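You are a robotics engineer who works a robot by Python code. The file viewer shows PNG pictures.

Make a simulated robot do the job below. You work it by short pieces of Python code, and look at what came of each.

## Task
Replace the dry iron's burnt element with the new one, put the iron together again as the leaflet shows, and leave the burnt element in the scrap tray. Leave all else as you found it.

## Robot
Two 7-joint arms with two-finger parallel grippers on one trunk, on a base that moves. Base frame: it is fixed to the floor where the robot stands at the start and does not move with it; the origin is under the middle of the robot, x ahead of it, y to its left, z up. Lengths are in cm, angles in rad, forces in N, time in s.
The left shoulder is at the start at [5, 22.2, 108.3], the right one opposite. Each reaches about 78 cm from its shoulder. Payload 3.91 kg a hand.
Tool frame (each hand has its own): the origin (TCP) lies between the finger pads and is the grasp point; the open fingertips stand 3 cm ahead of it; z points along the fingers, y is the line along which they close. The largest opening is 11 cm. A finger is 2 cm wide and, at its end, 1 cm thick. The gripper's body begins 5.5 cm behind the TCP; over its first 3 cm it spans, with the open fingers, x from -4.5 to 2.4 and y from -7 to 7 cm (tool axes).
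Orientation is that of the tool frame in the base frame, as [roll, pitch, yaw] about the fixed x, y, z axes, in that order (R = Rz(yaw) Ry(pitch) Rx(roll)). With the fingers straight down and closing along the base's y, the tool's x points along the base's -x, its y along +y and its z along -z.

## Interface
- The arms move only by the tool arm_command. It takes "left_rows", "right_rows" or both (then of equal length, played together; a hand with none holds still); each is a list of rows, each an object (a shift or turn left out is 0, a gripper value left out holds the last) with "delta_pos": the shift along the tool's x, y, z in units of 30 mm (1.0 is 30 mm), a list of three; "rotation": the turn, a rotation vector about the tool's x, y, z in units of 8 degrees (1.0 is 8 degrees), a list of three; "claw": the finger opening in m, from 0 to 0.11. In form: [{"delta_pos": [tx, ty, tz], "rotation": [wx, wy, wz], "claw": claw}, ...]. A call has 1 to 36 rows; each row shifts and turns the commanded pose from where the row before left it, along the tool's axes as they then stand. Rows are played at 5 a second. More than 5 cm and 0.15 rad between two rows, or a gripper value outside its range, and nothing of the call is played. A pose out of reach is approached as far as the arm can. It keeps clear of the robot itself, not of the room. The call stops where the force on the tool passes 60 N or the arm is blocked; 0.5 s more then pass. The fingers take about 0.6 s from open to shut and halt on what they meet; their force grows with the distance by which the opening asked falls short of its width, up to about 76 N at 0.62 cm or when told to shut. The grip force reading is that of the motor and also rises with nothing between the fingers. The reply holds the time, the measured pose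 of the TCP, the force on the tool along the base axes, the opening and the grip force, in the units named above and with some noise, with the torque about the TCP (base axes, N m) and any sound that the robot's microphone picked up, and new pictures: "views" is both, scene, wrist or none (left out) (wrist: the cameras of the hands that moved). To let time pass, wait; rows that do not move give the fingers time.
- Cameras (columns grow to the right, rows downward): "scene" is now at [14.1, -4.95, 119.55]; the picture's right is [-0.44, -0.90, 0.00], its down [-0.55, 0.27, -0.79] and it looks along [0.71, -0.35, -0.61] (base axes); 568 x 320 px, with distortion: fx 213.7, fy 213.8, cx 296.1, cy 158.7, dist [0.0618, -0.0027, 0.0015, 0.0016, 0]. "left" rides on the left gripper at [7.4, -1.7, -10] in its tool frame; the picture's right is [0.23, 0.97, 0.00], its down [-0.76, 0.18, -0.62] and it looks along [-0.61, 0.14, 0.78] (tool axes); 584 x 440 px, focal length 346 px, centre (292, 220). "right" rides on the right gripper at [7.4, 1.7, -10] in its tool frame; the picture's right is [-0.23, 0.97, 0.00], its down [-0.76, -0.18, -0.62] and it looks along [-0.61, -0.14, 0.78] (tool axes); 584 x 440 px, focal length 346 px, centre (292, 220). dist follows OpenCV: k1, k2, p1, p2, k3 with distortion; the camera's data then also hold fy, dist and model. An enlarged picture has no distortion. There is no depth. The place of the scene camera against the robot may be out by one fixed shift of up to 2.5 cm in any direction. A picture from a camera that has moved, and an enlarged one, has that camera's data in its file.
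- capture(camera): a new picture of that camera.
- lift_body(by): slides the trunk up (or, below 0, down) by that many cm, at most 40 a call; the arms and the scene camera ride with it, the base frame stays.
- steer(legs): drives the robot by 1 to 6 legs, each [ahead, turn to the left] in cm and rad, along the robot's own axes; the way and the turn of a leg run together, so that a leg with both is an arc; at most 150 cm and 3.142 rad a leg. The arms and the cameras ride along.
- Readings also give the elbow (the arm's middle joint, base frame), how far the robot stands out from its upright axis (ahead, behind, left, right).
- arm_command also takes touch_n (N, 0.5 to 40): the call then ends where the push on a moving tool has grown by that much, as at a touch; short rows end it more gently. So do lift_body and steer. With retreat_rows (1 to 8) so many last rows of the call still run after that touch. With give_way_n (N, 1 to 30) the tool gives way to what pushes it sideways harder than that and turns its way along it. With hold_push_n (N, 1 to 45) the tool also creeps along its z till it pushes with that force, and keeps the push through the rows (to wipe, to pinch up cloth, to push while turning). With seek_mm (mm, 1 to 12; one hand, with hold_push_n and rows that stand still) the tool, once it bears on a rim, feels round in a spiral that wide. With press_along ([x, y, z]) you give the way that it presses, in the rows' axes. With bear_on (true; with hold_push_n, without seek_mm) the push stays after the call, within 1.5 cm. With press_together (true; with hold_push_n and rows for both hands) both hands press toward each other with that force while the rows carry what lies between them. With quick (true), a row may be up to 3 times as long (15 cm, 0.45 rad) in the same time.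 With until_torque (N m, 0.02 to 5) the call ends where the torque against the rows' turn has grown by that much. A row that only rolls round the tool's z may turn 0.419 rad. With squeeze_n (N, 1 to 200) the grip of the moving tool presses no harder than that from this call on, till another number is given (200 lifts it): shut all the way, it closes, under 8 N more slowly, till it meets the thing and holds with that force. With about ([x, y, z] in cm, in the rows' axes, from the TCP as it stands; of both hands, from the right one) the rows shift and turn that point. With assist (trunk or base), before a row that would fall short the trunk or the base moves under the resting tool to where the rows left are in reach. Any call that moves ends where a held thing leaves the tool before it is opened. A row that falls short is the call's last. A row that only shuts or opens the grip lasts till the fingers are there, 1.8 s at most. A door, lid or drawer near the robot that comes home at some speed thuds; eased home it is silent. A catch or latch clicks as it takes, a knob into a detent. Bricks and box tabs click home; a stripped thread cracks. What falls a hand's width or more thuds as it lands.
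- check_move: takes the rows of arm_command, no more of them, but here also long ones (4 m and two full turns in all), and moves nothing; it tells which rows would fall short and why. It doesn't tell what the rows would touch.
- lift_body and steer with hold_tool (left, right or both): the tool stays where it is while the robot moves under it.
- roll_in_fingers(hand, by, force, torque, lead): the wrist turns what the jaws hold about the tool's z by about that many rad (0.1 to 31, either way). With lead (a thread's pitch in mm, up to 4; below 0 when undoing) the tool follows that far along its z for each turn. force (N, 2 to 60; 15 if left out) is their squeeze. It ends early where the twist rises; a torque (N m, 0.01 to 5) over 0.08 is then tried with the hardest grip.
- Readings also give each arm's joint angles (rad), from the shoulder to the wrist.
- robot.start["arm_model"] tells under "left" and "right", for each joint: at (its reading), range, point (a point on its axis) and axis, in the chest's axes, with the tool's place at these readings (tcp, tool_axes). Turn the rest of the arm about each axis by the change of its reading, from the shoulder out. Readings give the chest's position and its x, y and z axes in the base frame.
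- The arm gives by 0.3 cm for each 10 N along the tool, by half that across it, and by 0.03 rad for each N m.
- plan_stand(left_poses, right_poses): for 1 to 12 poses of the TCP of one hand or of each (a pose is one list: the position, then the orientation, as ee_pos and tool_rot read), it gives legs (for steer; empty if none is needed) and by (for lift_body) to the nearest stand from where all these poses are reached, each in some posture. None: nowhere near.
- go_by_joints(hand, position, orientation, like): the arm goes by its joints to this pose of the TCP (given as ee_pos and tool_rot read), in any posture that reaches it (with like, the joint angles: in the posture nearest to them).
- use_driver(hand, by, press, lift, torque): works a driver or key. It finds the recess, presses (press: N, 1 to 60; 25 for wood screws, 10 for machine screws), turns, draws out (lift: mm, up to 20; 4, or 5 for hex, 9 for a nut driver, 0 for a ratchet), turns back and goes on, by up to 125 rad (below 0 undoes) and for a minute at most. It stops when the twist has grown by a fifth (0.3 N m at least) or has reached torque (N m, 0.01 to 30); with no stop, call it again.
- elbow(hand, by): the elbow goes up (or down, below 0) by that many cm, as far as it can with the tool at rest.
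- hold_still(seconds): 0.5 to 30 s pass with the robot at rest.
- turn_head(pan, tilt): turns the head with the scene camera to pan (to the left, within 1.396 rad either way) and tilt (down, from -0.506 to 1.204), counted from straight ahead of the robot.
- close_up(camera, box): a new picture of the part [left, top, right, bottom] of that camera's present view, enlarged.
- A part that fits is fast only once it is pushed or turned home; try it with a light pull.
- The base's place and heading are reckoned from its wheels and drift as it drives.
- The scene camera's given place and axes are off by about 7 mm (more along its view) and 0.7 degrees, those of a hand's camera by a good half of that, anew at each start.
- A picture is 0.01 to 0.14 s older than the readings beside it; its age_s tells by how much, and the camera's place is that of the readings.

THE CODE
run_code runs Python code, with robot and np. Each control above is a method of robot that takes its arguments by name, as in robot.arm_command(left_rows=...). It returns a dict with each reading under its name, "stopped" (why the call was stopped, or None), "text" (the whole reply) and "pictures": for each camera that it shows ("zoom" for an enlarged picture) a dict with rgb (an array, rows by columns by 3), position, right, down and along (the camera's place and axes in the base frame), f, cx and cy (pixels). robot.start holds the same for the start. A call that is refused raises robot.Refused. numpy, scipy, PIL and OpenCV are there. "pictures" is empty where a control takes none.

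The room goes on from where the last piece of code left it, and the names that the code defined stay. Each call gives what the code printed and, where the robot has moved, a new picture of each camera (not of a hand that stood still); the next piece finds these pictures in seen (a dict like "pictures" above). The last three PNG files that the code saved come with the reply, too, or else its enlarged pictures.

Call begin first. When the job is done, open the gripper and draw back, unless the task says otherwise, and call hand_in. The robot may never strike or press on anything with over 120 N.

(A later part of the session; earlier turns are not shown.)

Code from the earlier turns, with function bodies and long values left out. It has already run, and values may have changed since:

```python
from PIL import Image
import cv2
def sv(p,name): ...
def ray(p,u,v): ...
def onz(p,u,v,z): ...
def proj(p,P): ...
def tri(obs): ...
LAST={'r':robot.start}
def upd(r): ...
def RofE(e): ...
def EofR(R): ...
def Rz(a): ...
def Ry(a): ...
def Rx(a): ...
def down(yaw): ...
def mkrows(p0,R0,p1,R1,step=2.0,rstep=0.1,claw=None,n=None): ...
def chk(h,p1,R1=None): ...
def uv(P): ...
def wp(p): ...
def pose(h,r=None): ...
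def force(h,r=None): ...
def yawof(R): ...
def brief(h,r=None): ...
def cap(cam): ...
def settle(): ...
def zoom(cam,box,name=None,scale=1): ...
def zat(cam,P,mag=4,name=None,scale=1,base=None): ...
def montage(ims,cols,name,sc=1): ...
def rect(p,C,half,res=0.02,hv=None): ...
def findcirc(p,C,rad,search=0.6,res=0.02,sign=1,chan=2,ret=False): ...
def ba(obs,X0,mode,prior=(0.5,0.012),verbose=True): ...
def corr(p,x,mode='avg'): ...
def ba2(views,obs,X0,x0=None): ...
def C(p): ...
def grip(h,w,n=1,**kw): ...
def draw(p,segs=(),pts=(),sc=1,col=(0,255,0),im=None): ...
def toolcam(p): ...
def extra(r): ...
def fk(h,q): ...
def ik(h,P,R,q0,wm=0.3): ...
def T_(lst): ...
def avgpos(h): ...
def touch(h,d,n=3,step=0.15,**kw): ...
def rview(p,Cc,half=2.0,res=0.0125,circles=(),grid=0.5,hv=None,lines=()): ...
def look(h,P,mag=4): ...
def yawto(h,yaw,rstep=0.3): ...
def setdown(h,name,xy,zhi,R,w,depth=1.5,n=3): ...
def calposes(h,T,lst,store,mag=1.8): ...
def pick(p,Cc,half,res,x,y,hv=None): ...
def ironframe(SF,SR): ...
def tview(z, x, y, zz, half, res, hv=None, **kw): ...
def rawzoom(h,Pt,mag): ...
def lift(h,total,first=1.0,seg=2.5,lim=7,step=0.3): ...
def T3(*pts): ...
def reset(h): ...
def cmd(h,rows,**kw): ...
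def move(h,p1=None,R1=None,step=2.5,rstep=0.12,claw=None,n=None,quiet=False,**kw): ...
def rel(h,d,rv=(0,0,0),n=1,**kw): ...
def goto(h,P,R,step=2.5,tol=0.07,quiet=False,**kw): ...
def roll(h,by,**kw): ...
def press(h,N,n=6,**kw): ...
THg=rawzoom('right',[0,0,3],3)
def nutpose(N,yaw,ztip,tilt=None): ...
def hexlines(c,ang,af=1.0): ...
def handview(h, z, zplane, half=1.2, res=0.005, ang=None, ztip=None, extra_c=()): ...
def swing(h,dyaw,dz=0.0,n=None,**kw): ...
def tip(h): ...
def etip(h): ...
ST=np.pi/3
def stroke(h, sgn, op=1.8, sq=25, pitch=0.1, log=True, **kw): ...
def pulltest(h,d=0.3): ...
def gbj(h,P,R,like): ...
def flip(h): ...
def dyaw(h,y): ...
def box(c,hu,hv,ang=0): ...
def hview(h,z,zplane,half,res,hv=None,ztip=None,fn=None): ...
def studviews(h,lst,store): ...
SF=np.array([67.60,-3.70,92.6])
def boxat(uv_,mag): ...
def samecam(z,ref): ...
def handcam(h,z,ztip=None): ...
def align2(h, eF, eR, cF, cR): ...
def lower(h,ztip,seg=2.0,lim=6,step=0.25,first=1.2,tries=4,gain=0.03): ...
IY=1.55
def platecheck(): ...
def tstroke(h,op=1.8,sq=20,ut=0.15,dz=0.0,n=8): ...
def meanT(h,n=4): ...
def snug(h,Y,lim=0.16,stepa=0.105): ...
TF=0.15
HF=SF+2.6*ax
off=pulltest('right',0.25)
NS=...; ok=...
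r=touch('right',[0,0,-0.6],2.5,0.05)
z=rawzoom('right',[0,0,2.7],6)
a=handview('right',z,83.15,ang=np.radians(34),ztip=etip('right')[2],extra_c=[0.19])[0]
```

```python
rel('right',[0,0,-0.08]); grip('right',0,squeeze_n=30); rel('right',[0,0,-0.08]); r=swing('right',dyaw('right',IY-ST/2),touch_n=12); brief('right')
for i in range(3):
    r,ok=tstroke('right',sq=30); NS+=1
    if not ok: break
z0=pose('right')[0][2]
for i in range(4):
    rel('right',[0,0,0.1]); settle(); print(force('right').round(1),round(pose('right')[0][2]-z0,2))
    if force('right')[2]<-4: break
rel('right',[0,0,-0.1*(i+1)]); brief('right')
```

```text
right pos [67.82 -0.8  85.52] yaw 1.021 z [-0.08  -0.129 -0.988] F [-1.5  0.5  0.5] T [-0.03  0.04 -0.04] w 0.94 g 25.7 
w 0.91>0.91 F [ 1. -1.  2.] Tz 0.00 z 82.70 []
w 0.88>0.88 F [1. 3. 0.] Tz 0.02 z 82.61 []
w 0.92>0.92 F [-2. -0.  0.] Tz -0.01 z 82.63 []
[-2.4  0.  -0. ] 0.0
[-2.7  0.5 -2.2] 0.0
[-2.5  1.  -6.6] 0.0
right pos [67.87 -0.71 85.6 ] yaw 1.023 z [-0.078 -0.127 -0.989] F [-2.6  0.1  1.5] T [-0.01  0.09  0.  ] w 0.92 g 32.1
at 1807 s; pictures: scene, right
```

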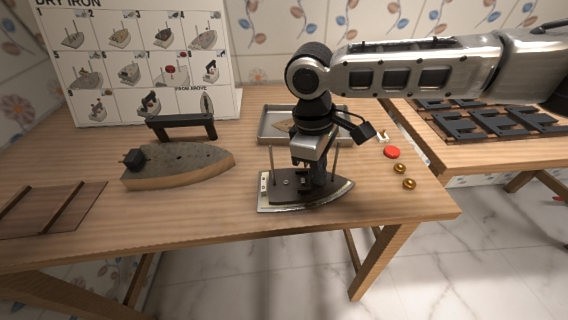

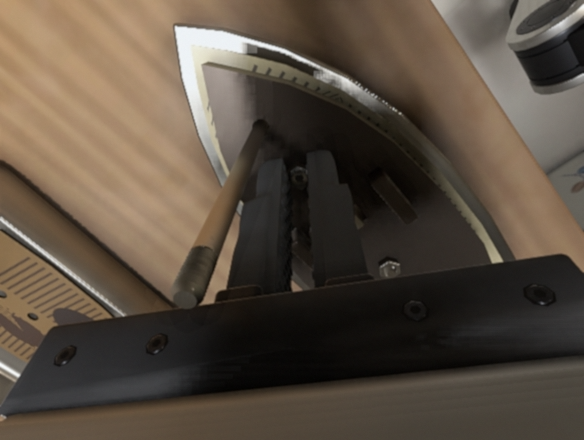

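```python
grip('right',1.8); r=touch('right',[0,0,-0.9],3,0.06); print(tip('right')); rel('right',[0,0,0.12])
for i in range(18):
    r,ok=tstroke('right',sq=35,ut=0.14); NS+=1
    if not ok: break
print(NS)
grip('right',1.8); swing('right',dyaw('right',IY-0.2),touch_n=6); settle()
z=rawzoom('right',[0,0,2.8],6); a=handview('right',z,82.75,ang=np.radians(0),ztip=82.45)[0]; Image.fromarray(a).save('a.png')
```

```text
right pos [67.64 -0.63 85.34] yaw 1.023 z [-0.078 -0.127 -0.989] F [ 0.3 -0.5  1.8] T [-0.    0.01 -0.02] w 1.79 g 0.1 STOP:stopped in row 8 (right hand): the force on the tool changed by as much as was asked; the commanded pose now lies on the row's line, as far along as the tool got
[67.409 -1.01  82.374]
w 0.92>0.92 F [-2.  0. -0.] Tz -0.01 z 82.48 []
w 0.93>0.93 F [ 0.  2. -0.] Tz 0.02 z 82.42 []
w 0.94>0.94 F [ 2.  2. -1.] Tz 0.03 z 82.56 []
w 0.87>0.87 F [-3. -1. -0.] Tz -0.01 z 82.50 []
w 0.91>0.91 F [-1. -1. -0.] Tz -0.01 z 82.51 []
w 0.92>0.92 F [ 3.  1. -1.] Tz -0.01 z 82.45 []
w 0.93>0.92 F [ 0.  1. -0.] Tz 0.02 z 82.51 []
w 0.88>0.88 F [-0. -1.  0.] Tz 0.00 z 82.52 []
w 0.92>0.91 F [-1. -3. -1.] Tz 0.01 z 82.35 []
w 0.90>0.90 F [3. 0. 1.] Tz -0.05 z 82.45 []
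w 0.91>0.91 F [-5.  0.  1.] Tz 0.03 z 82.38 []
w 0.92>0.92 F [ 1. -0. -0.] Tz -0.01 z 82.51 []
w 0.90>0.90 F [-3.  0.  0.] Tz 0.01 z 82.39 []
w 0.90>0.89 F [4. 0. 0.] Tz 0.04 z 82.39 []
w 0.93>0.93 F [-0. -1.  2.] Tz 0.03 z 82.47 []
w 0.92>0.92 F [ 0. -0.  0.] Tz -0.03 z 82.40 []
w 0.92>0.91 F [-1. -3.  1.] Tz 0.04 z 82.43 []
w 0.87>0.87 F [ 1. -0.  1.] Tz 0.01 z 82.41 []
23
at 1913 s; pictures: scene, right, a.png
```

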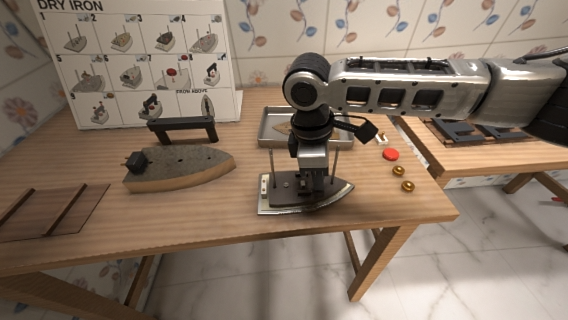

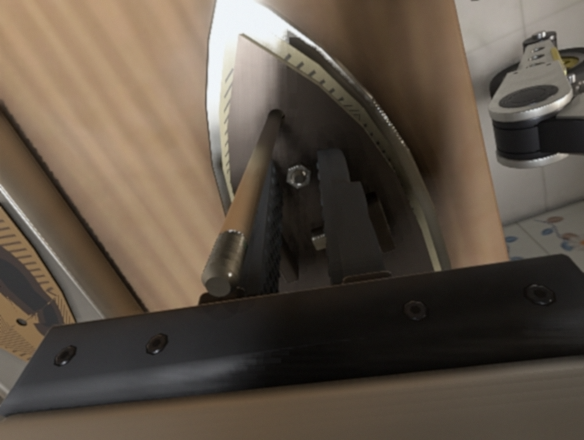

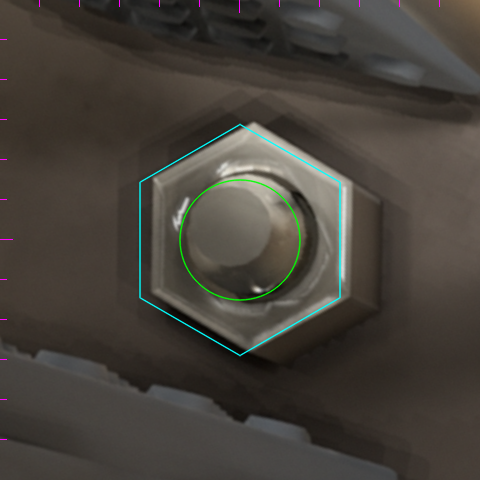

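```python
swing('right',dyaw('right',IY-ST/2),touch_n=6)
def snug(h,lim=0.135,n=5):
    grip(h,1.8); swing(h,ST,touch_n=12); grip(h,0,squeeze_n=200); out=[]
    for i in range(n):
        r=swing(h,-ST/n,n=3); T=meanT(h,4); out.append('%.3f/%.2f'%(T,LAST['r'][h+'_width']))
        if T>lim or LAST['r'][h+'_width']>1.0 or r['stopped']: print(out,r['stopped']); return True
    print(out); return False
for k in range(6):
    if snug('right'): break
brief('right'); S2=zoom('scene',[240,140,370,220],'a.png')
```

```text
['0.010/0.87', '0.000/0.87', '-0.017/0.87', '-0.030/0.87', '0.042/0.87']
['0.010/0.84', '0.048/0.84', '0.077/0.84', '0.065/0.84', '0.140/0.88'] None
right pos [67.73 -0.59 85.44] yaw 1.029 z [-0.076 -0.127 -0.989] F [-2.3  2.2  0.3] T [0.05 0.08 0.13] w 0.88 g 75.3
at 1950 s; pictures: scene, right, a.png
```

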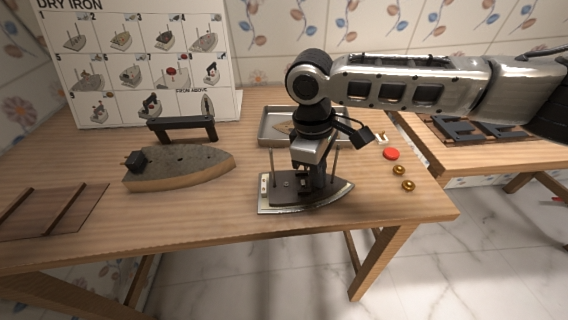

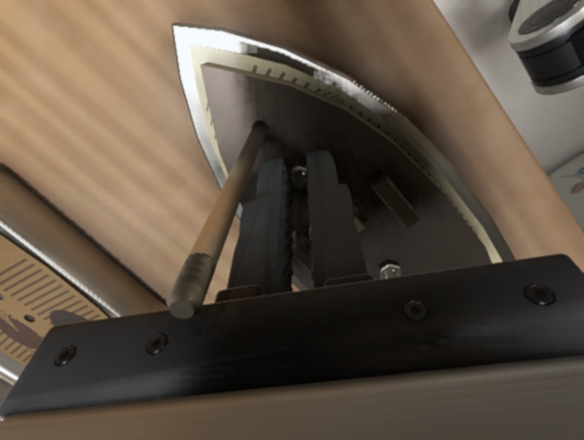

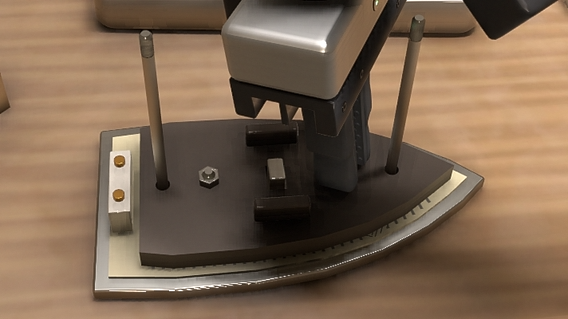

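```python
snug('right',lim=0.125,n=10)
grip('right',1.8); swing('right',dyaw('right',IY),touch_n=6)
rel('right',[0,0,2],n=5,touch_n=5); P,R=nutpose(HF+[0,0.8,0],IY,97,TF); goto('right',P,R,step=1.5,quiet=True)
goto('right',[67.7,2.4,99],down(IY),claw=7); settle(); TV2=[look('right',[67.7,2.4,82.5],2.5)]
goto('right',[64,2.3,98.5],down(0)); settle(); TV2.append(look('right',[67.7,2.4,82.5],2.5))
Image.fromarray(np.vstack([rview(t,[67.7,2.4,82.75],2.0,0.0125,hv=7,grid=1) for t in TV2])).save('a.png')
```

```text
['0.120/0.89', '0.122/0.89', '0.118/0.89', '0.155/0.86'] None
right pos [67.64  2.45 98.96] yaw 1.546 z [-0.001 -0.001 -1.   ] F [ 0.6 -0.6 -0.1] T [-0.03  0.01  0.  ] w 6.94 g 0.0 
right pos [64.11  2.19 98.47] yaw -0.004 z [-0.001  0.001 -1.   ] F [ 0.2 -1.   0.1] T [0.02 0.03 0.04] w 6.94 g 0.1
at 1976 s; pictures: scene, right, a.png
```

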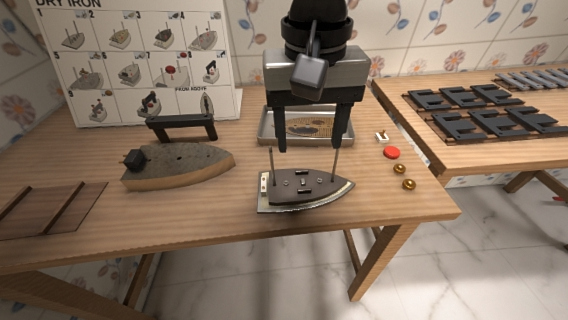

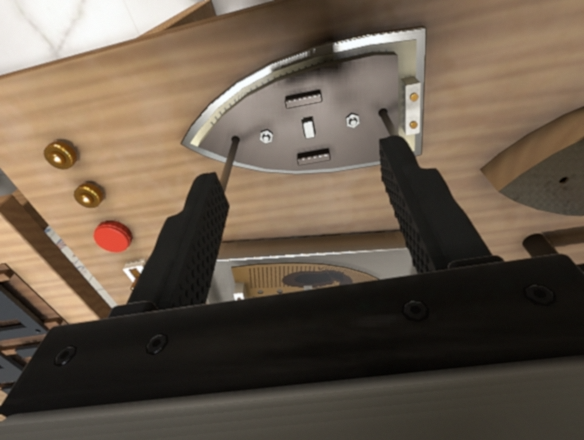

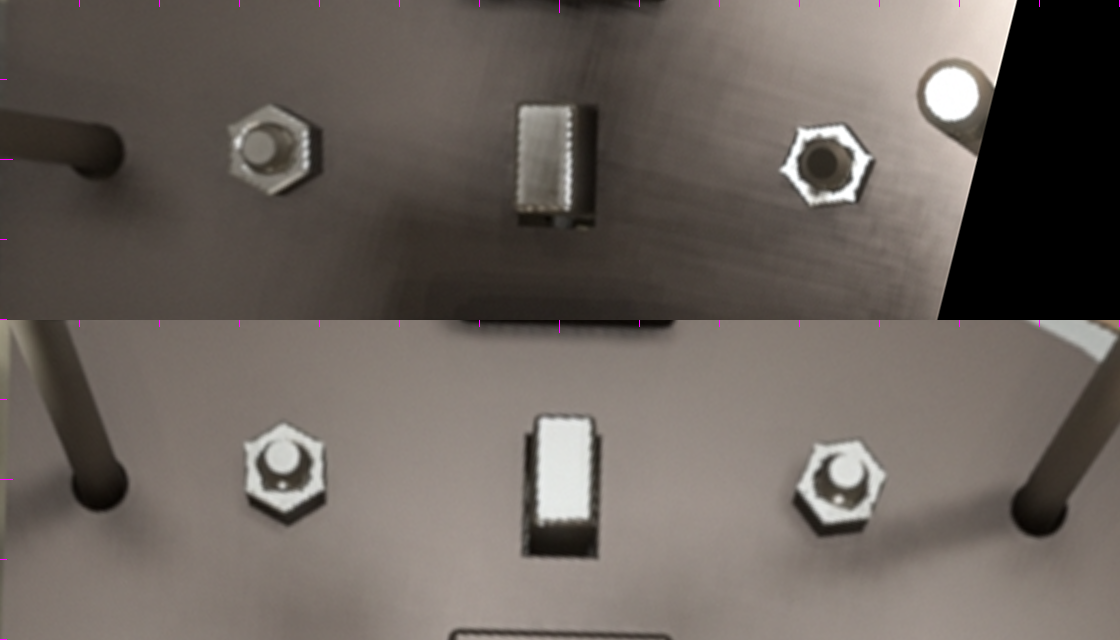

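```python
IY=1.544; ax=np.array([np.cos(IY),np.sin(IY),0])
goto('right',[81.68,-20.3,98],down(1.58),claw=2.6,quiet=True)
goto('right',[81.68,-20.3,87.0],down(1.58),step=1.2); settle()
z=rawzoom('right',[0,0,5],4)
a,q,c=hview('right',z,81.3,2.2,0.008,ztip=etip('right')[2],fn=lambda c,an:([(c,0.3)],[box(c,1.5,1.2,an)]))
b,q,c=hview('right',z,83.2,2.2,0.008,ztip=etip('right')[2],fn=lambda c,an:([(c,0.2)],[]))
Image.fromarray(np.hstack([a,b])).save('a.png')
```

```text
right pos [ 81.47 -20.46  86.86] yaw 1.579 z [ 0.002  0.003 -1.   ] F [ 0.3 -1.5 -0.7] T [-0.04  0.    0.04] w 2.6 g 0.1
at 1982 s; pictures: scene, right, a.png
```

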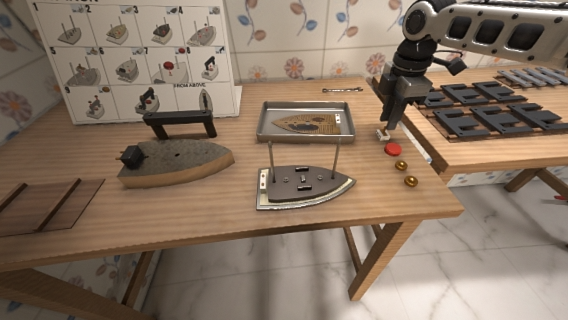

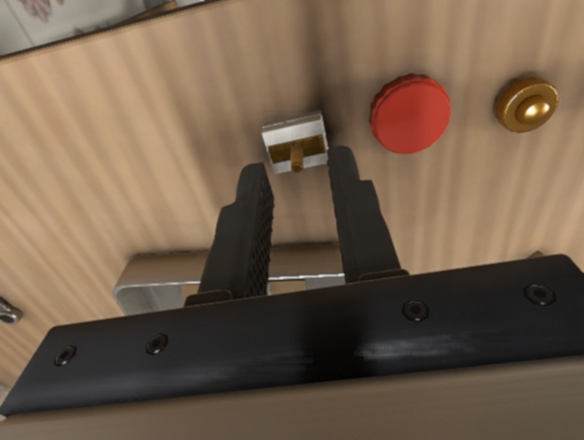

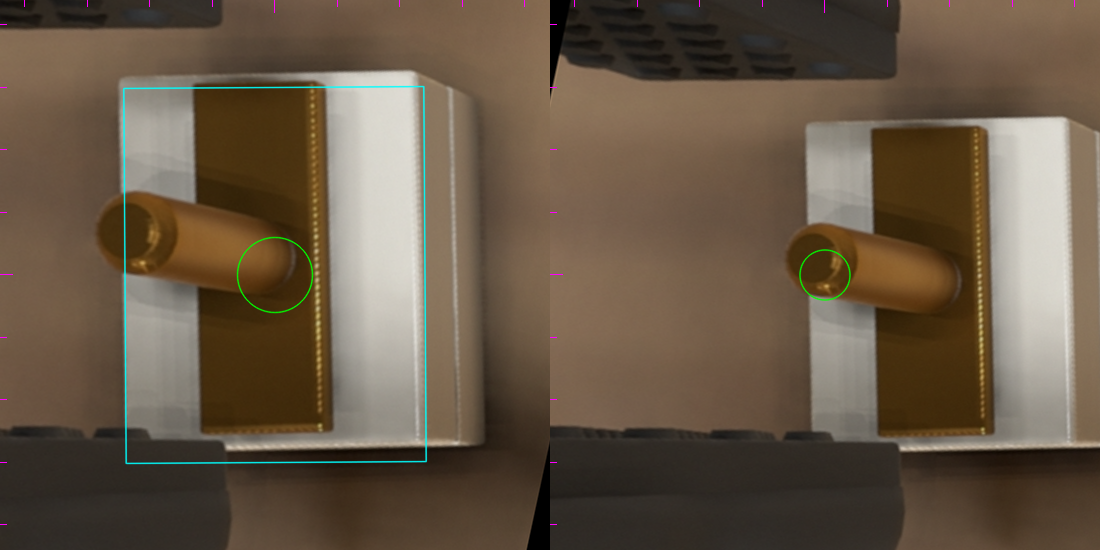

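```python
rel('right',[0.11,0.04,0],[0,0,0.011],n=2)
r=touch('right',[0,0,-3.0],3,0.12); print(tip('right')); rel('right',[0,0,0.1])
grip('right',0,squeeze_n=45); settle(); brief('right'); ztg=etip('right')[2]; print(ztg)
rel('right',[0,0,2],n=4); rel('right',[0,0,13],n=6); settle()
z=rawzoom('right',[0,0,3.5],4); a,q,c=hview('right',z,81.25,2.2,0.008,ztip=ztg,fn=lambda c,an:([(c,0.3)],[box(c,1.5,1.2,an)]))
BO=np.array([67.72,2.42,82.8])
goto('right',[BO[0],BO[1],100],down(IY),quiet=True); goto('right',[BO[0],BO[1],92],down(IY),step=1.2,touch_n=5); settle()
z=rawzoom('right',[0,0,9],5); b,q,c=hview('right',z,82.85,2.2,0.008,ztip=etip('right')[2],fn=lambda c,an:([],[box(c,0.7,0.4,an)]))
Image.fromarray(np.hstack([a,b])).save('a.png')
```

```text
right pos [ 81.73 -20.3   84.49] yaw 1.587 z [ 0.001  0.002 -1.   ] F [ 0.  -1.2  0.9] T [ 0.01 -0.   -0.02] w 2.6 g 0.0 STOP:stopped in row 23 (right hand): the force on the tool changed by as much as was asked; the commanded pose now lies on the row's line, as far along as the tool got
[ 81.729 -20.29   81.49 ]
right pos [ 81.78 -20.2   84.64] yaw 1.589 z [ 0.001  0.004 -1.   ] F [-0.3  0.   0.3] T [0.01 0.   0.  ] w 0.43 g 49.0 
81.60649756662832
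right pos [67.61  2.5  91.85] yaw 1.543 z [-0.002 -0.002 -1.   ] F [ 1.   0.8 -0.8] T [-0.   -0.01 -0.04] w 0.43 g 49.0
at 2000 s; pictures: scene, right, a.png
```

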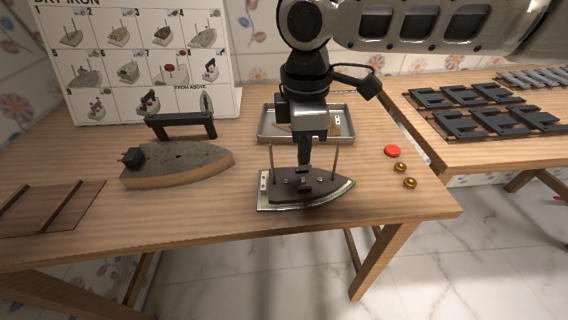

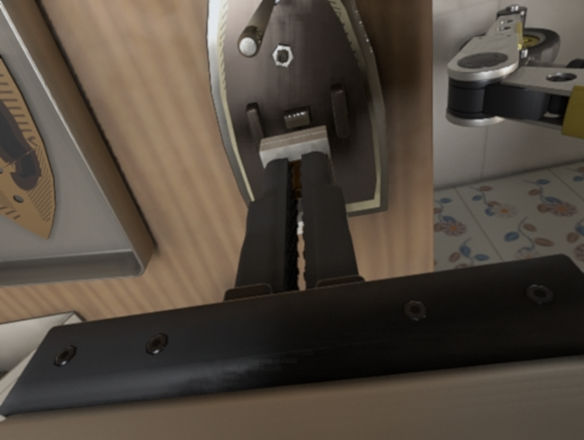

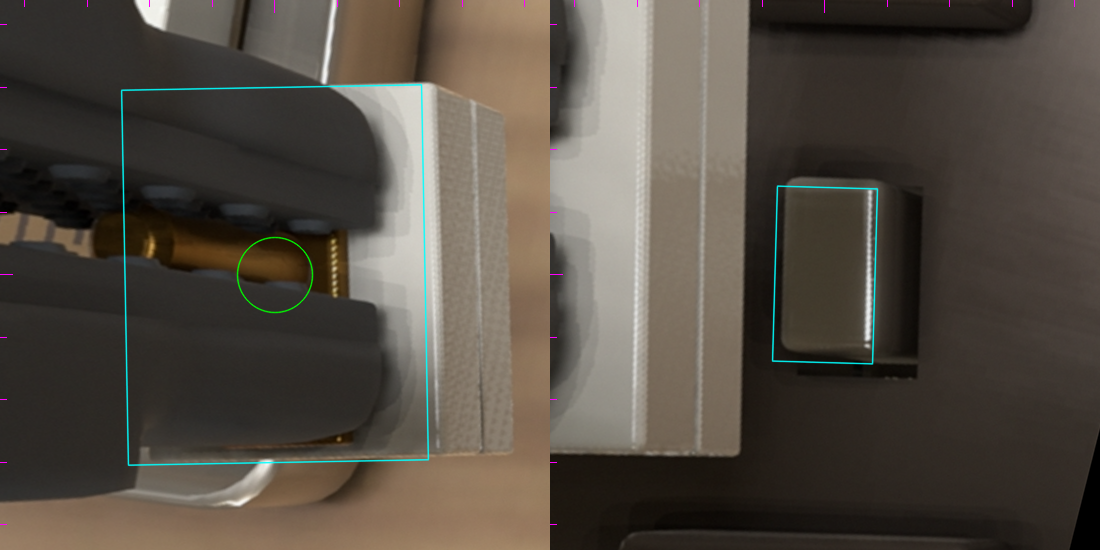

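```python
rel('right',[0.06,0.05,0]); rel('right',[0,0,84.9-etip('right')[2]],n=10,touch_n=4); brief('right')
r=touch('right',[0,0,-1.4],4,0.06); print(tip('right'),etip('right'),extra(r)[1:]); settle()
z=rawzoom('right',[0,0,3],3); montage([THg['rgb'],z['rgb']],2,'a.png')
```

```text
right pos [67.87  2.41 87.9 ] yaw 1.543 z [-0.002 -0.002 -1.   ] F [ 0.2  0.1 -0.4] T [0.01 0.03 0.01] w 0.43 g 49.1 
right pos [67.58  2.5  87.47] yaw 1.543 z [-0.002 -0.002 -1.   ] F [0.  0.  1.1] T [ 0.01 -0.03 -0.01] w 0.43 g 48.2 STOP:stopped in row 12 (right hand): the force on the tool changed by as much as was asked; the commanded pose now lies on the row's line, as far along as the tool got
[67.578  2.49  84.47 ] [67.609  2.503 84.451] ["stopped in row 12 (right hand): the force on the tool changed by as much as was asked; the commanded pose now lies on the row's line, as far along as the tool got"]
at 2007 s; pictures: scene, right, a.png
```

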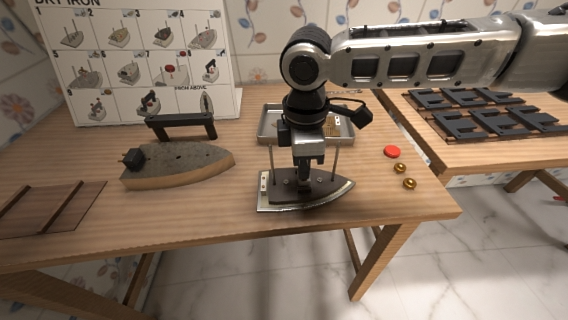

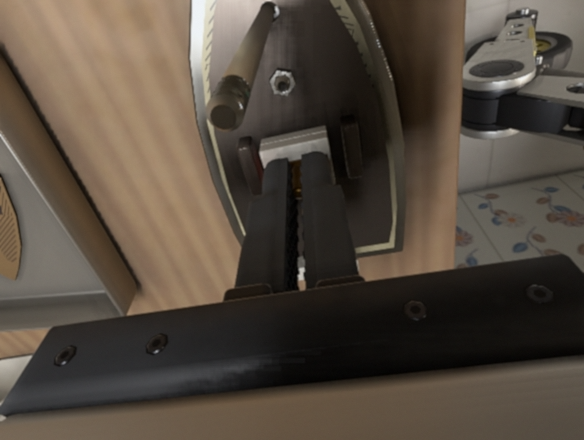

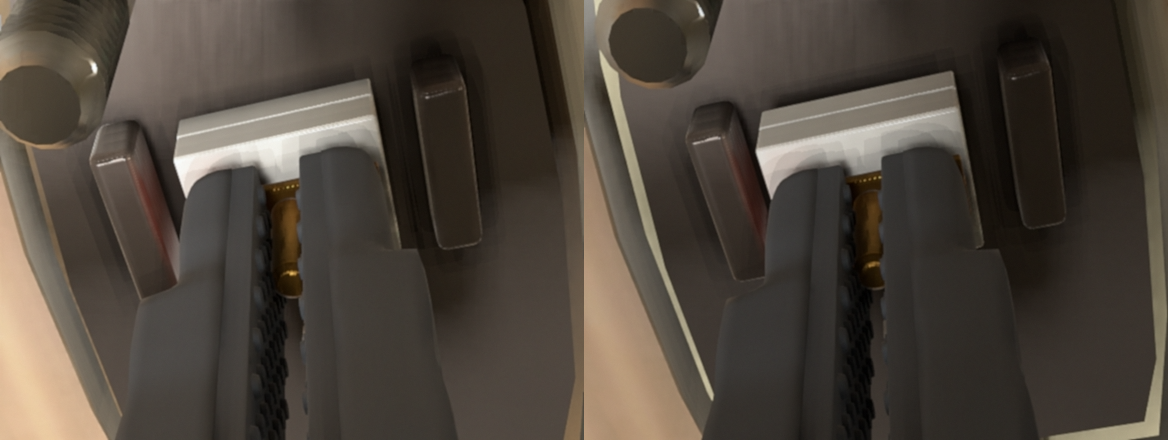

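```python
z=rawzoom('right',[2.5,0,4.5],3)
a,q,c=hview('right',z,82.75,2.0,0.008,hv=4.6,ztip=84.42,fn=lambda c,an:([(c+Rz(an)@np.array([0,-3.5,0]),0.5)],[]))
q0=handcam('right',THg,83.8); c0=THg['tp']+3*THg['tR'][:,2]
b,q,c=hview('right',z,84.42-0.35,2.0,0.008,hv=2.2,ztip=84.42,fn=lambda c,an:([],[box(c,1.5,1.2,an)]))
Image.fromarray(np.hstack([a[:,400:],b])).save('a.png')
```

```text
at 2007 s; pictures: a.png
```

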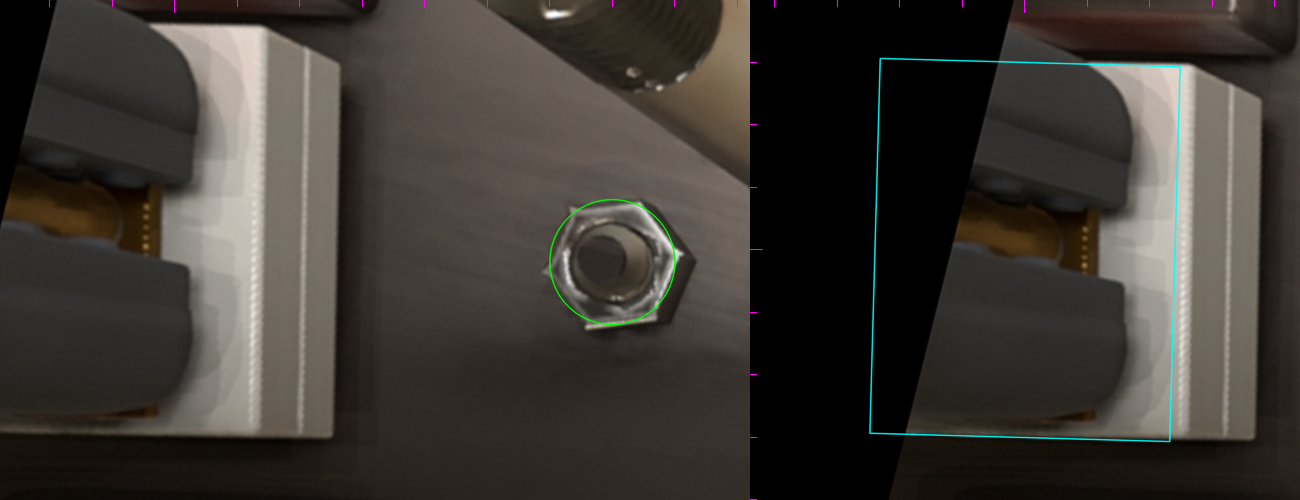

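```python
rel('right',[0,0,0.15]); rel('right',[-0.03,0.12,0],[0,0,-0.01],n=2)
r=touch('right',[0,0,-1.1],4,0.06); print(tip('right'),etip('right'),extra(r)[1:]); settle()
z=rawzoom('right',[2.5,0,4.5],3)
a,q,c=hview('right',z,82.75,2.0,0.008,hv=4.6,ztip=etip('right')[2],fn=lambda c,an:([(c+Rz(an)@np.array([0,-3.5,0]),0.5)],[]))
Image.fromarray(a[:,400:]).save('a.png')
```

```text
right pos [67.71  2.54 87.  ] yaw 1.537 z [ 0.001 -0.    -1.   ] F [-0.6 -0.7  2.3] T [ 0.03 -0.01  0.03] w 0.43 g 48.9 STOP:stopped in row 18 (right hand): the force on the tool changed by as much as was asked; the commanded pose now lies on the row's line, as far along as the tool got
[67.707  2.542 84.   ] [67.738  2.687 83.881] ['heard: snap', "stopped in row 18 (right hand): the force on the tool changed by as much as was asked; the commanded pose now lies on the row's line, as far along as the tool got"]
at 2012 s; pictures: scene, right, a.png
```

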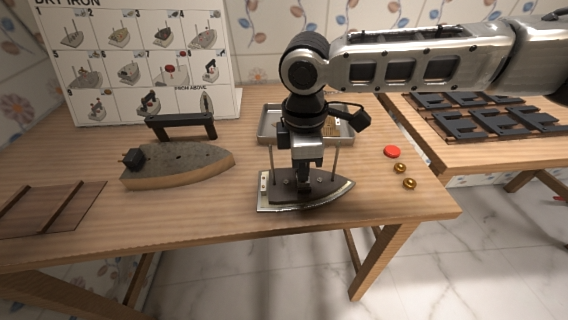

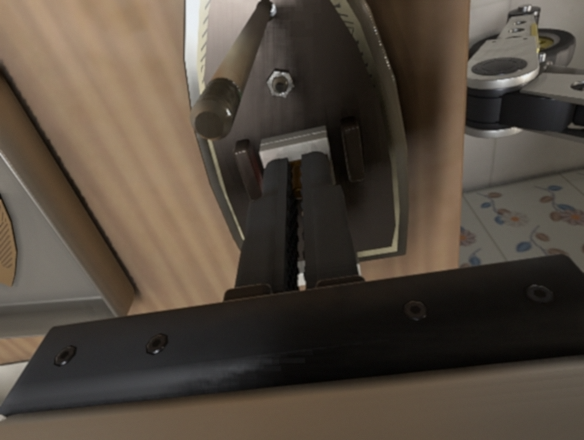

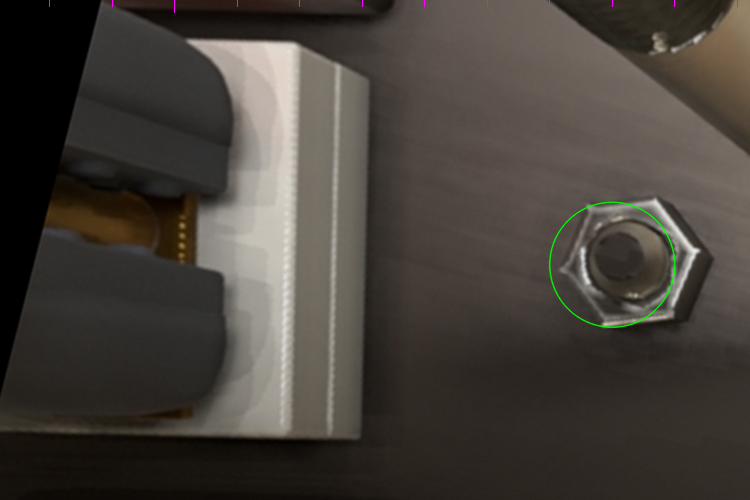

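```python
z0=pose('right')[0][2]
for d in (-0.1,-0.1,0.2,0.1,0.1,0.1):
    r=rel('right',[0,0,d]); settle(); print(d,force('right').round(1),round(pose('right')[0][2]-z0,2),extra(r)[1:])
    if force('right')[2]<-3: break
rel('right',[0,0,-0.15]); grip('right',2.4); settle(); brief('right'); print(extra(LAST['r']))
rel('right',[0,0,3],n=6,touch_n=4); rel('right',[0,0,11],n=5)
goto('right',[69,-13,103],down(0),claw=11,quiet=True)
zoom('scene',[250,135,365,220],'a.png',2)
```

```text
-0.1 [-0.  -0.7  2.5] 0.0 []
-0.1 [ 0.7 -1.3  5.7] -0.01 []
0.2 [-0.  -0.6  2.4] 0.0 []
0.1 [ 0.  -0.6  0.2] 0.0 []
0.1 [ 0.1  0.1 -2.4] 0.0 []
0.1 [-0.1 -0.2 -3. ] 0.0 []
right pos [67.71  2.54 87.  ] yaw 1.536 z [ 0.001 -0.001 -1.   ] F [-0.1  0.3 -0. ] T [0.02 0.03 0.01] w 2.42 g 0.1 
[]
at 2025 s; pictures: scene, right, a.png
```

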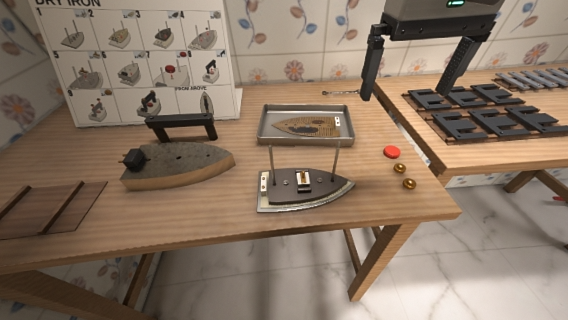

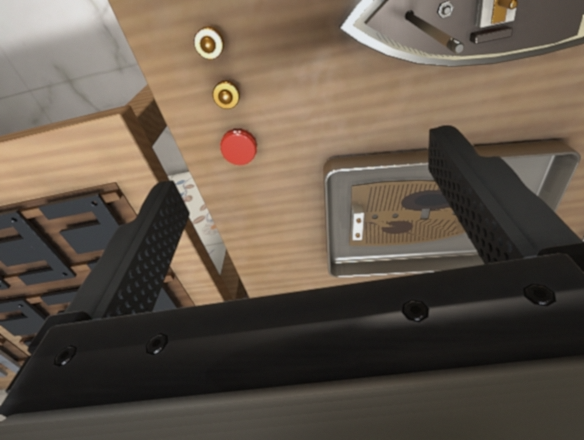

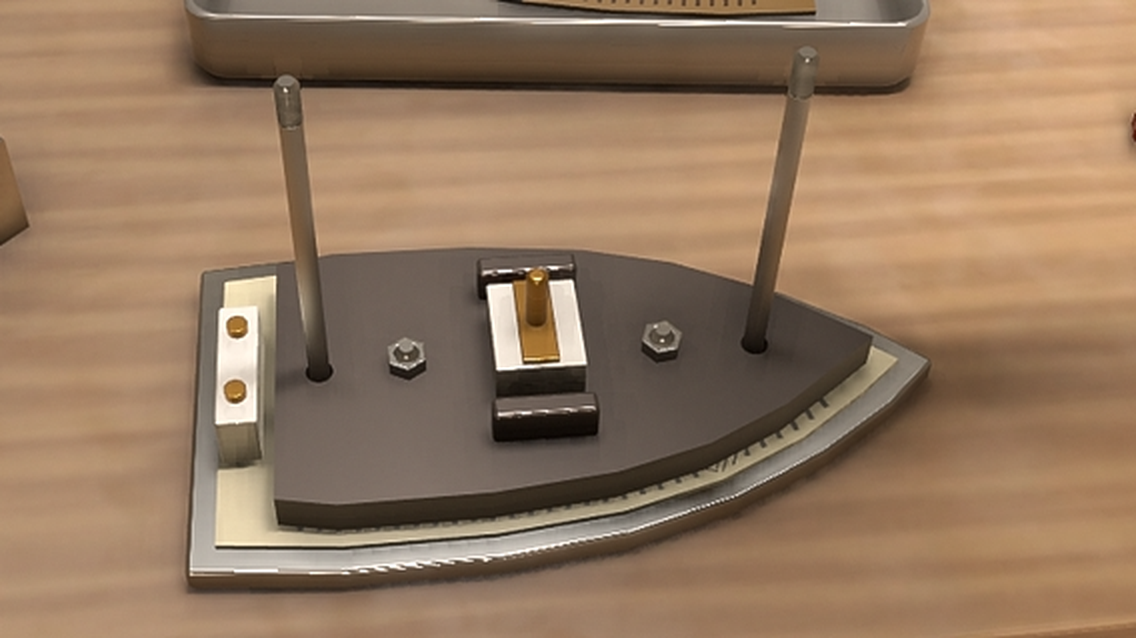

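```python
goto('left',[76.35,29,100],down(4.708),claw=11,quiet=True)
goto('left',[76.35,29,87.4],down(4.708),step=1.2,touch_n=4); settle()
z=rawzoom('left',[1,0,3.6],1.3)
a,q,c=hview('left',z,83.78,6.2,0.014,hv=7,ztip=etip('left')[2],fn=lambda c,an:([(c,0.1)],[box(c,5.5,1.0,an),[c+Rz(an)@np.array([0,s,0]) for s in (-7,7)]]))
Image.fromarray(a).save('a.png')
```

```text
left pos [76.05 28.94 87.38] yaw -1.580 z [-0.004  0.003 -1.   ] F [0.5 0.3 0.6] T [-0.03 -0.   -0.01] w 11.02 g 0.2
at 2033 s; pictures: scene, left, a.png
```

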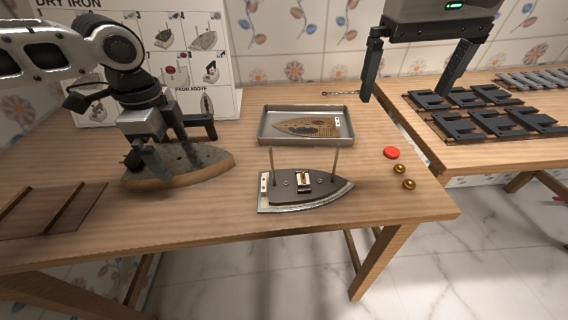

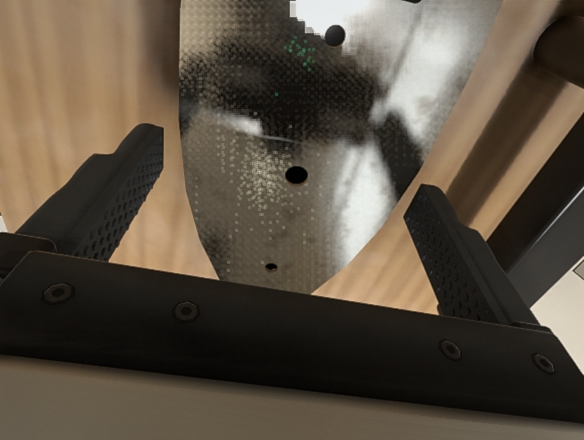

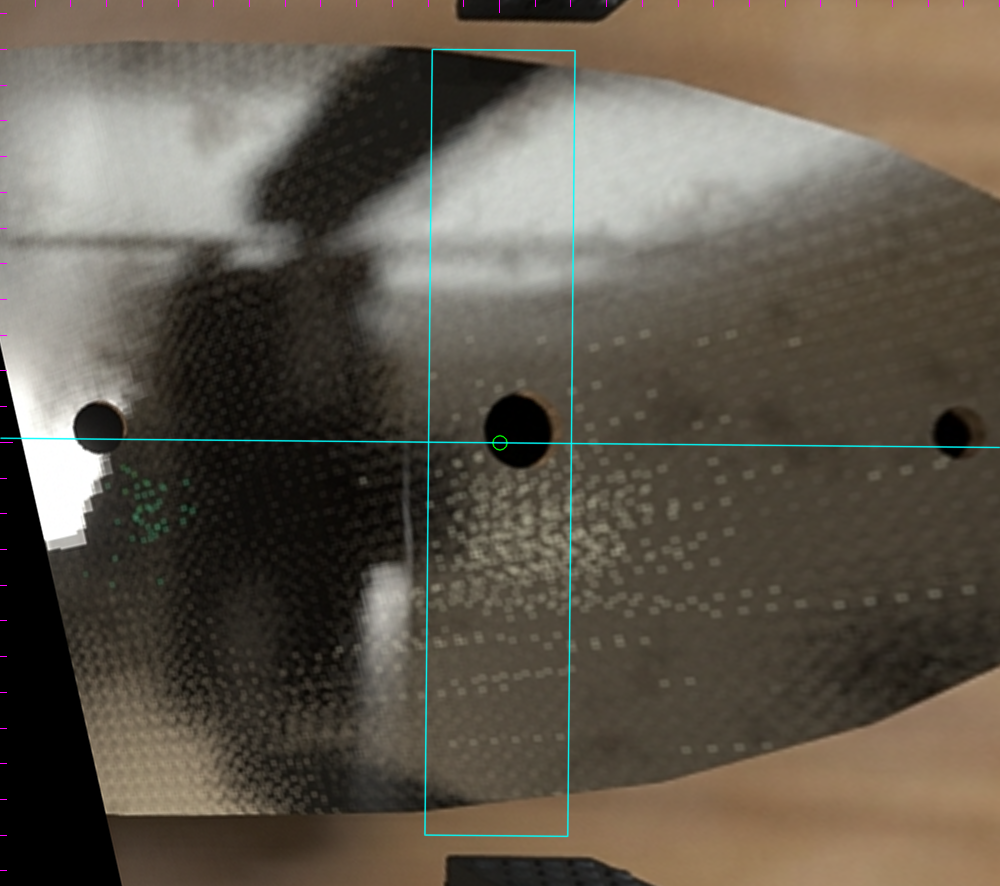

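```python
rel('left',[0.18,-0.15,0],[0,0,0.003],n=2); settle()
z=rawzoom('left',[1,0,3.6],1.3); q=handcam('left',z,etip('left')[2]); c=z['tp']+3*z['tR'][:,2]; c[2]=83.78
P,s=findcirc(q,c,0.52,search=0.5,chan=None); print(P-c)
if abs((P-c)[0])>0.06: rel('left',[0.8*(P-c)[0],0,0])
r=touch('left',[0,0,-2.25],3,0.12)
if not r['stopped']:
    grip('left',0,squeeze_n=40); settle(); brief('left'); dzc=83.78-etip('left')[2]; print('top above tips',dzc)
    rel('left',[0,0,1.5],n=6); rel('left',[0,0,14.5],n=8); settle(); brief('left')
    z=rawzoom('left',[1,0,1.5],1.3); q=handcam('left',z,90-dzc); c=z['tp']+3*z['tR'][:,2]; c[2]=90
    ang=yawof(z['tR'])-1.5*np.pi; HP=[]
    for d,r_ in ((5.75,0.37),(-0.15,0.52)):
        P,s=findcirc(q,c+Rz(ang)@np.array([0,d,0]),r_,search=0.4,chan=None); HP.append(Rz(-ang)@(P-c)); print(HP[-1])
    bR=C(cap('right')); uF=proj(bR,SF); BXF=boxat(uF,6); RF0=C(zoom('right',BXF))
    a=rview(q,c,2,0.015,hv=8,circles=[(c+Rz(ang)@h_,0.37) for h_ in HP]); b=rview(RF0,SF,1.6,0.012,circles=[(SF,0.19)])
    Image.fromarray(np.hstack([a[:266],b[:266]])).save('a.png')
```

```text
[-0.099 -0.134  0.   ]
left pos [76.36 28.94 85.18] yaw -1.580 z [-0.004  0.003 -1.   ] F [0.9 0.1 0.9] T [ 0.02 -0.02  0.  ] w 11.02 g 0.1 
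left pos [76.41 28.94 85.17] yaw -1.580 z [-0.006  0.003 -1.   ] F [-0.9  0.1 -0.1] T [-0.03  0.05 -0.01] w 10.61 g 39.5 
top above tips 1.6385421059938068
left pos [ 76.67  29.   101.  ] yaw -1.580 z [-0.006  0.001 -1.   ] F [-0.  -0.1 -2.9] T [-0.03 -0.   -0.01] w 10.61 g 39.0 
[-0.025  5.728  0.   ]
[-0.071 -0.531  0.   ]
at 2044 s; pictures: scene, left, a.png
```

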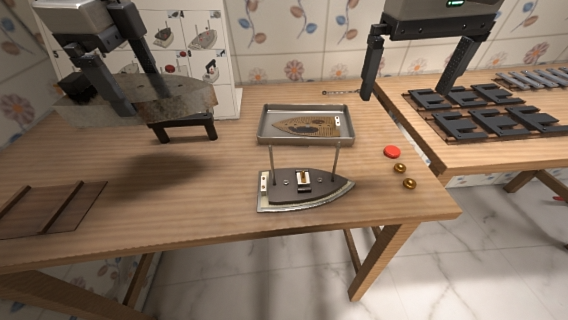

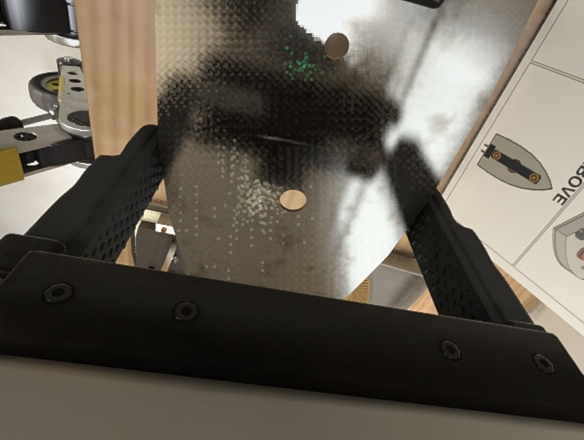

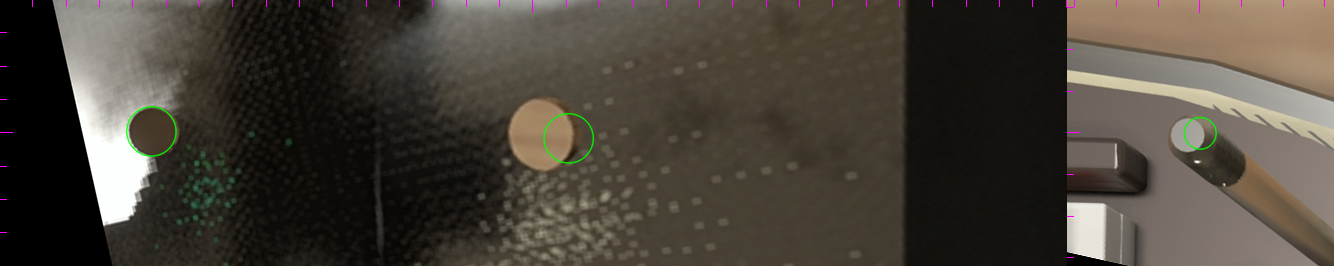

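```python
SFr=SF+[-0.02,0.14,0]; SR=np.array([67.88,8.36,92.6]); TP=SR-5.73*ax+[0.025,0,0]
goto('left',[TP[0],TP[1],101],down(IY+np.pi),step=1.5)
goto('left',[TP[0],TP[1],95.0],down(IY+np.pi),step=0.6,touch_n=4); settle()
def holecheck(top,rad=0.37):
    RF1=samecam(zoom('right',BXF),RF0); zl=rawzoom('left',[HP[0][1],0,3-top+0.5],5); zs=etip('left')[2]+top; print(zs)
    b=rview(RF1,[SFr[0],SFr[1],zs],1.2,0.006,circles=[(SFr,rad)])
    q=handcam('left',zl,etip('left')[2]); c=zl['tp']+3*zl['tR'][:,2]+Rz(yawof(zl['tR'])-1.5*np.pi)@HP[0]; c[2]=92.6
    a=rview(q,c,1.2,0.006,circles=[(c,0.19)])
    Image.fromarray(np.hstack([a,b])).save('a.png')
holecheck(dzc)
```

```text
left pos [ 67.79   2.59 101.03] yaw -1.595 z [ 0.004 -0.003 -1.   ] F [ 0.  -0.8 -3.2] T [-0.06  0.01  0.03] w 10.61 g 38.8 
left pos [67.72  2.61 94.83] yaw -1.595 z [ 0.002 -0.003 -1.   ] F [-0.2 -0.8 -3.2] T [-0.04 -0.01  0.02] w 10.61 g 38.7 
93.60522774635972
at 2051 s; pictures: scene, left, a.png
```

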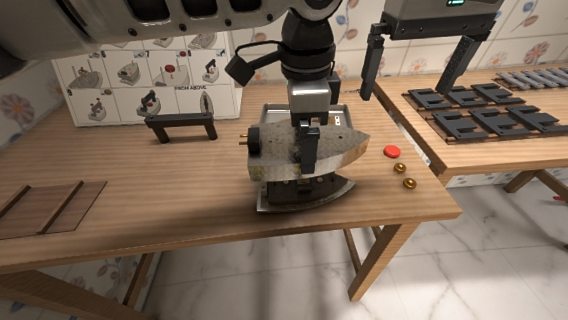

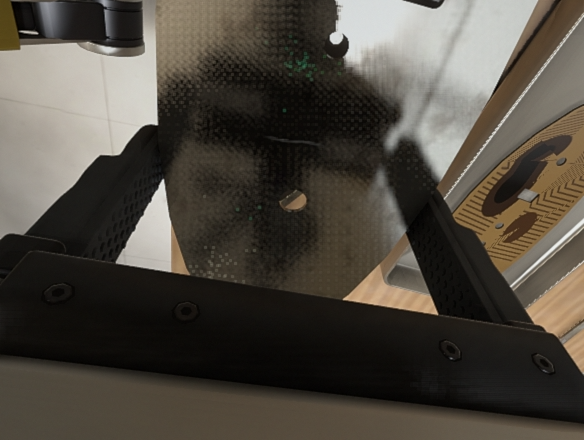

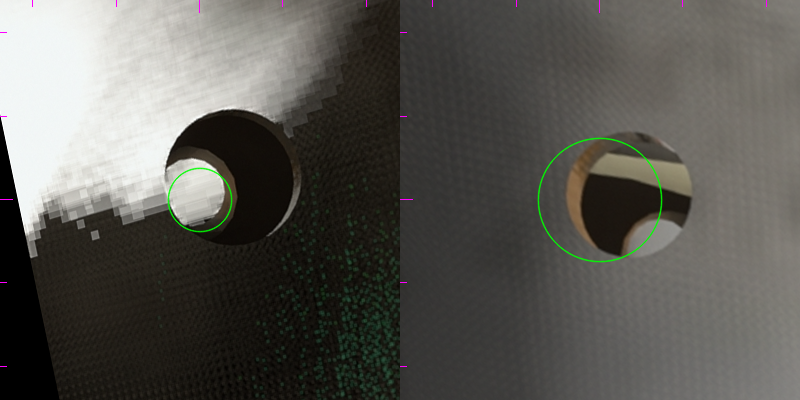

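```python
align2('left',np.array([0.06,-0.11]),np.array([-0.05,-0.05]),SF,SR)
ok=lower('left',89.8,seg=0.8,first=0.8,step=0.12,lim=5,tries=1); print(ok,etip('left'))
if ok: ok=lower('left',84.6,tries=3,lim=6); print(ok,etip('left'))
s=zoom('scene',[230,130,380,225],'a.png',1.5)
```

```text
shift [-0.002  0.08   0.   ] turn -0.009121061359867332
left pos [67.7   2.64 94.14] yaw -1.607 z [ 0.003  0.005 -1.   ] F [ 0.   0.4 -2.3] T [-0.06  0.03 -0.03] w 10.61 g 39.2 
left pos [67.74  2.68 93.32] yaw -1.605 z [ 0.003  0.005 -1.   ] F [-0.1 -0.3 -2.7] T [-0.04  0.01  0.01] w 10.61 g 38.5 
left pos [67.8   2.67 92.81] yaw -1.605 z [ 0.003  0.005 -1.   ] F [-0.5 -0.6 -2.7] T [-0.05  0.05  0.01] w 10.61 g 38.8 
True [67.742  2.707 89.801]
left pos [67.71  2.73 91.55] yaw -1.607 z [ 0.003  0.007 -1.   ] F [-0.4  0.1 -2.6] T [-0.07  0.01 -0.04] w 10.61 g 38.7 
left pos [67.69  2.89 89.66] yaw -1.607 z [ 0.003  0.004 -1.   ] F [ 0.8 -0.3 -3.3] T [-0.06  0.01  0.03] w 10.61 g 39.8 
left pos [67.56  2.68 87.69] yaw -1.607 z [ 0.003  0.004 -1.   ] F [ 0.3 -0.7 -3.3] T [-0.04  0.    0.01] w 10.61 g 39.3 
True [67.712  2.731 84.615]
at 2065 s; pictures: scene, left, a.png
```

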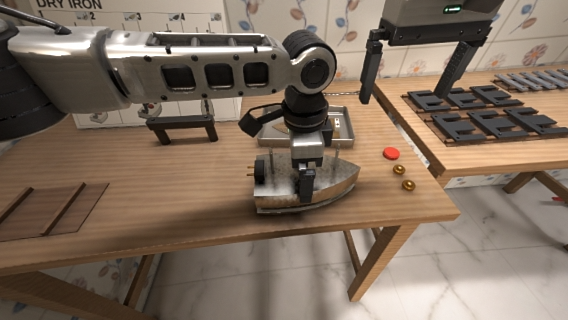

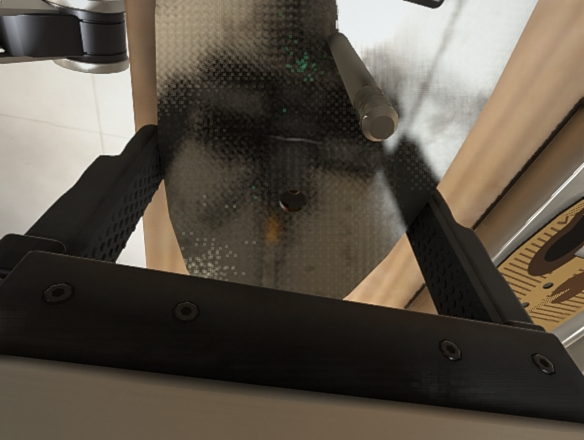

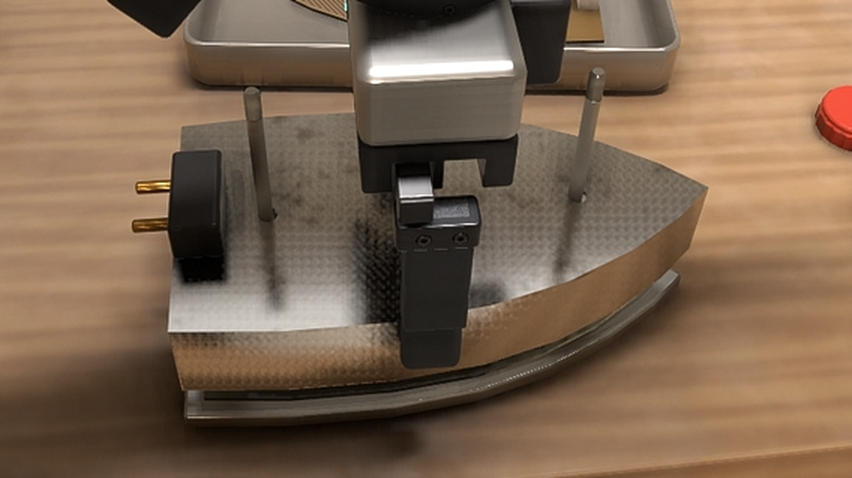

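```python
ok=lower('left',83.4,seg=0.6,first=0.6,step=0.1,lim=5,tries=1); print(ok,etip('left'))
if ok:
    for i in range(9):
        r=rel('left',[0,0,-0.1]); settle(); print(force('left').round(1),tip('left')[2].round(2),extra(r)[1:],end=' ')
        if force('left')[2]>2: break
    rel('left',[0,0,0.1]); grip('left',11); settle(); brief('left')
    r=rel('left',[0,0,2.5],n=10,touch_n=3); brief('left')
    if not r['stopped']: rel('left',[0,0,12],n=6); goto('left',[72,28,101],down(4.71),claw=4.6)
zoom('scene',[250,135,365,220],'a.png',2)
```

```text
left pos [67.84  2.66 87.09] yaw -1.607 z [ 0.003  0.004 -1.   ] F [-0.1  0.  -2.7] T [-0.08  0.02 -0.04] w 10.61 g 38.9 
left pos [67.82  2.64 86.25] yaw -1.607 z [ 0.001  0.004 -1.   ] F [-1.2  0.1 -3.5] T [-0.03 -0.01 -0.02] w 10.61 g 39.6 
True [67.741  2.715 83.402]
[-0.4 -0.3 -2.3] 83.23 [] [-0.5  0.2 -2.9] 83.23 [] [ 0.5 -0.1 -2.7] 82.93 [] [ 0.2  0.1 -2.2] 82.93 [] [0.8 0.8 1.7] 82.92 [] [-0.9  0.6  2.6] 82.91 [] left pos [67.71  2.69 85.91] yaw -1.605 z [-0.005  0.002 -1.   ] F [-0.2 -0.  -0. ] T [-0.01 -0.04  0.02] w 10.99 g 0.1 
left pos [67.76  2.71 88.46] yaw -1.605 z [-0.005  0.002 -1.   ] F [ 0.1 -0.3 -0.2] T [-0.02 -0.01  0.  ] w 10.99 g 0.1 
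left pos [ 72.13  28.02 100.75] yaw -1.573 z [ 0.003 -0.003 -1.   ] F [ 0.5  0.3 -0.4] T [0.   0.   0.04] w 4.63 g 0.1
at 2084 s; pictures: scene, left, a.png
```

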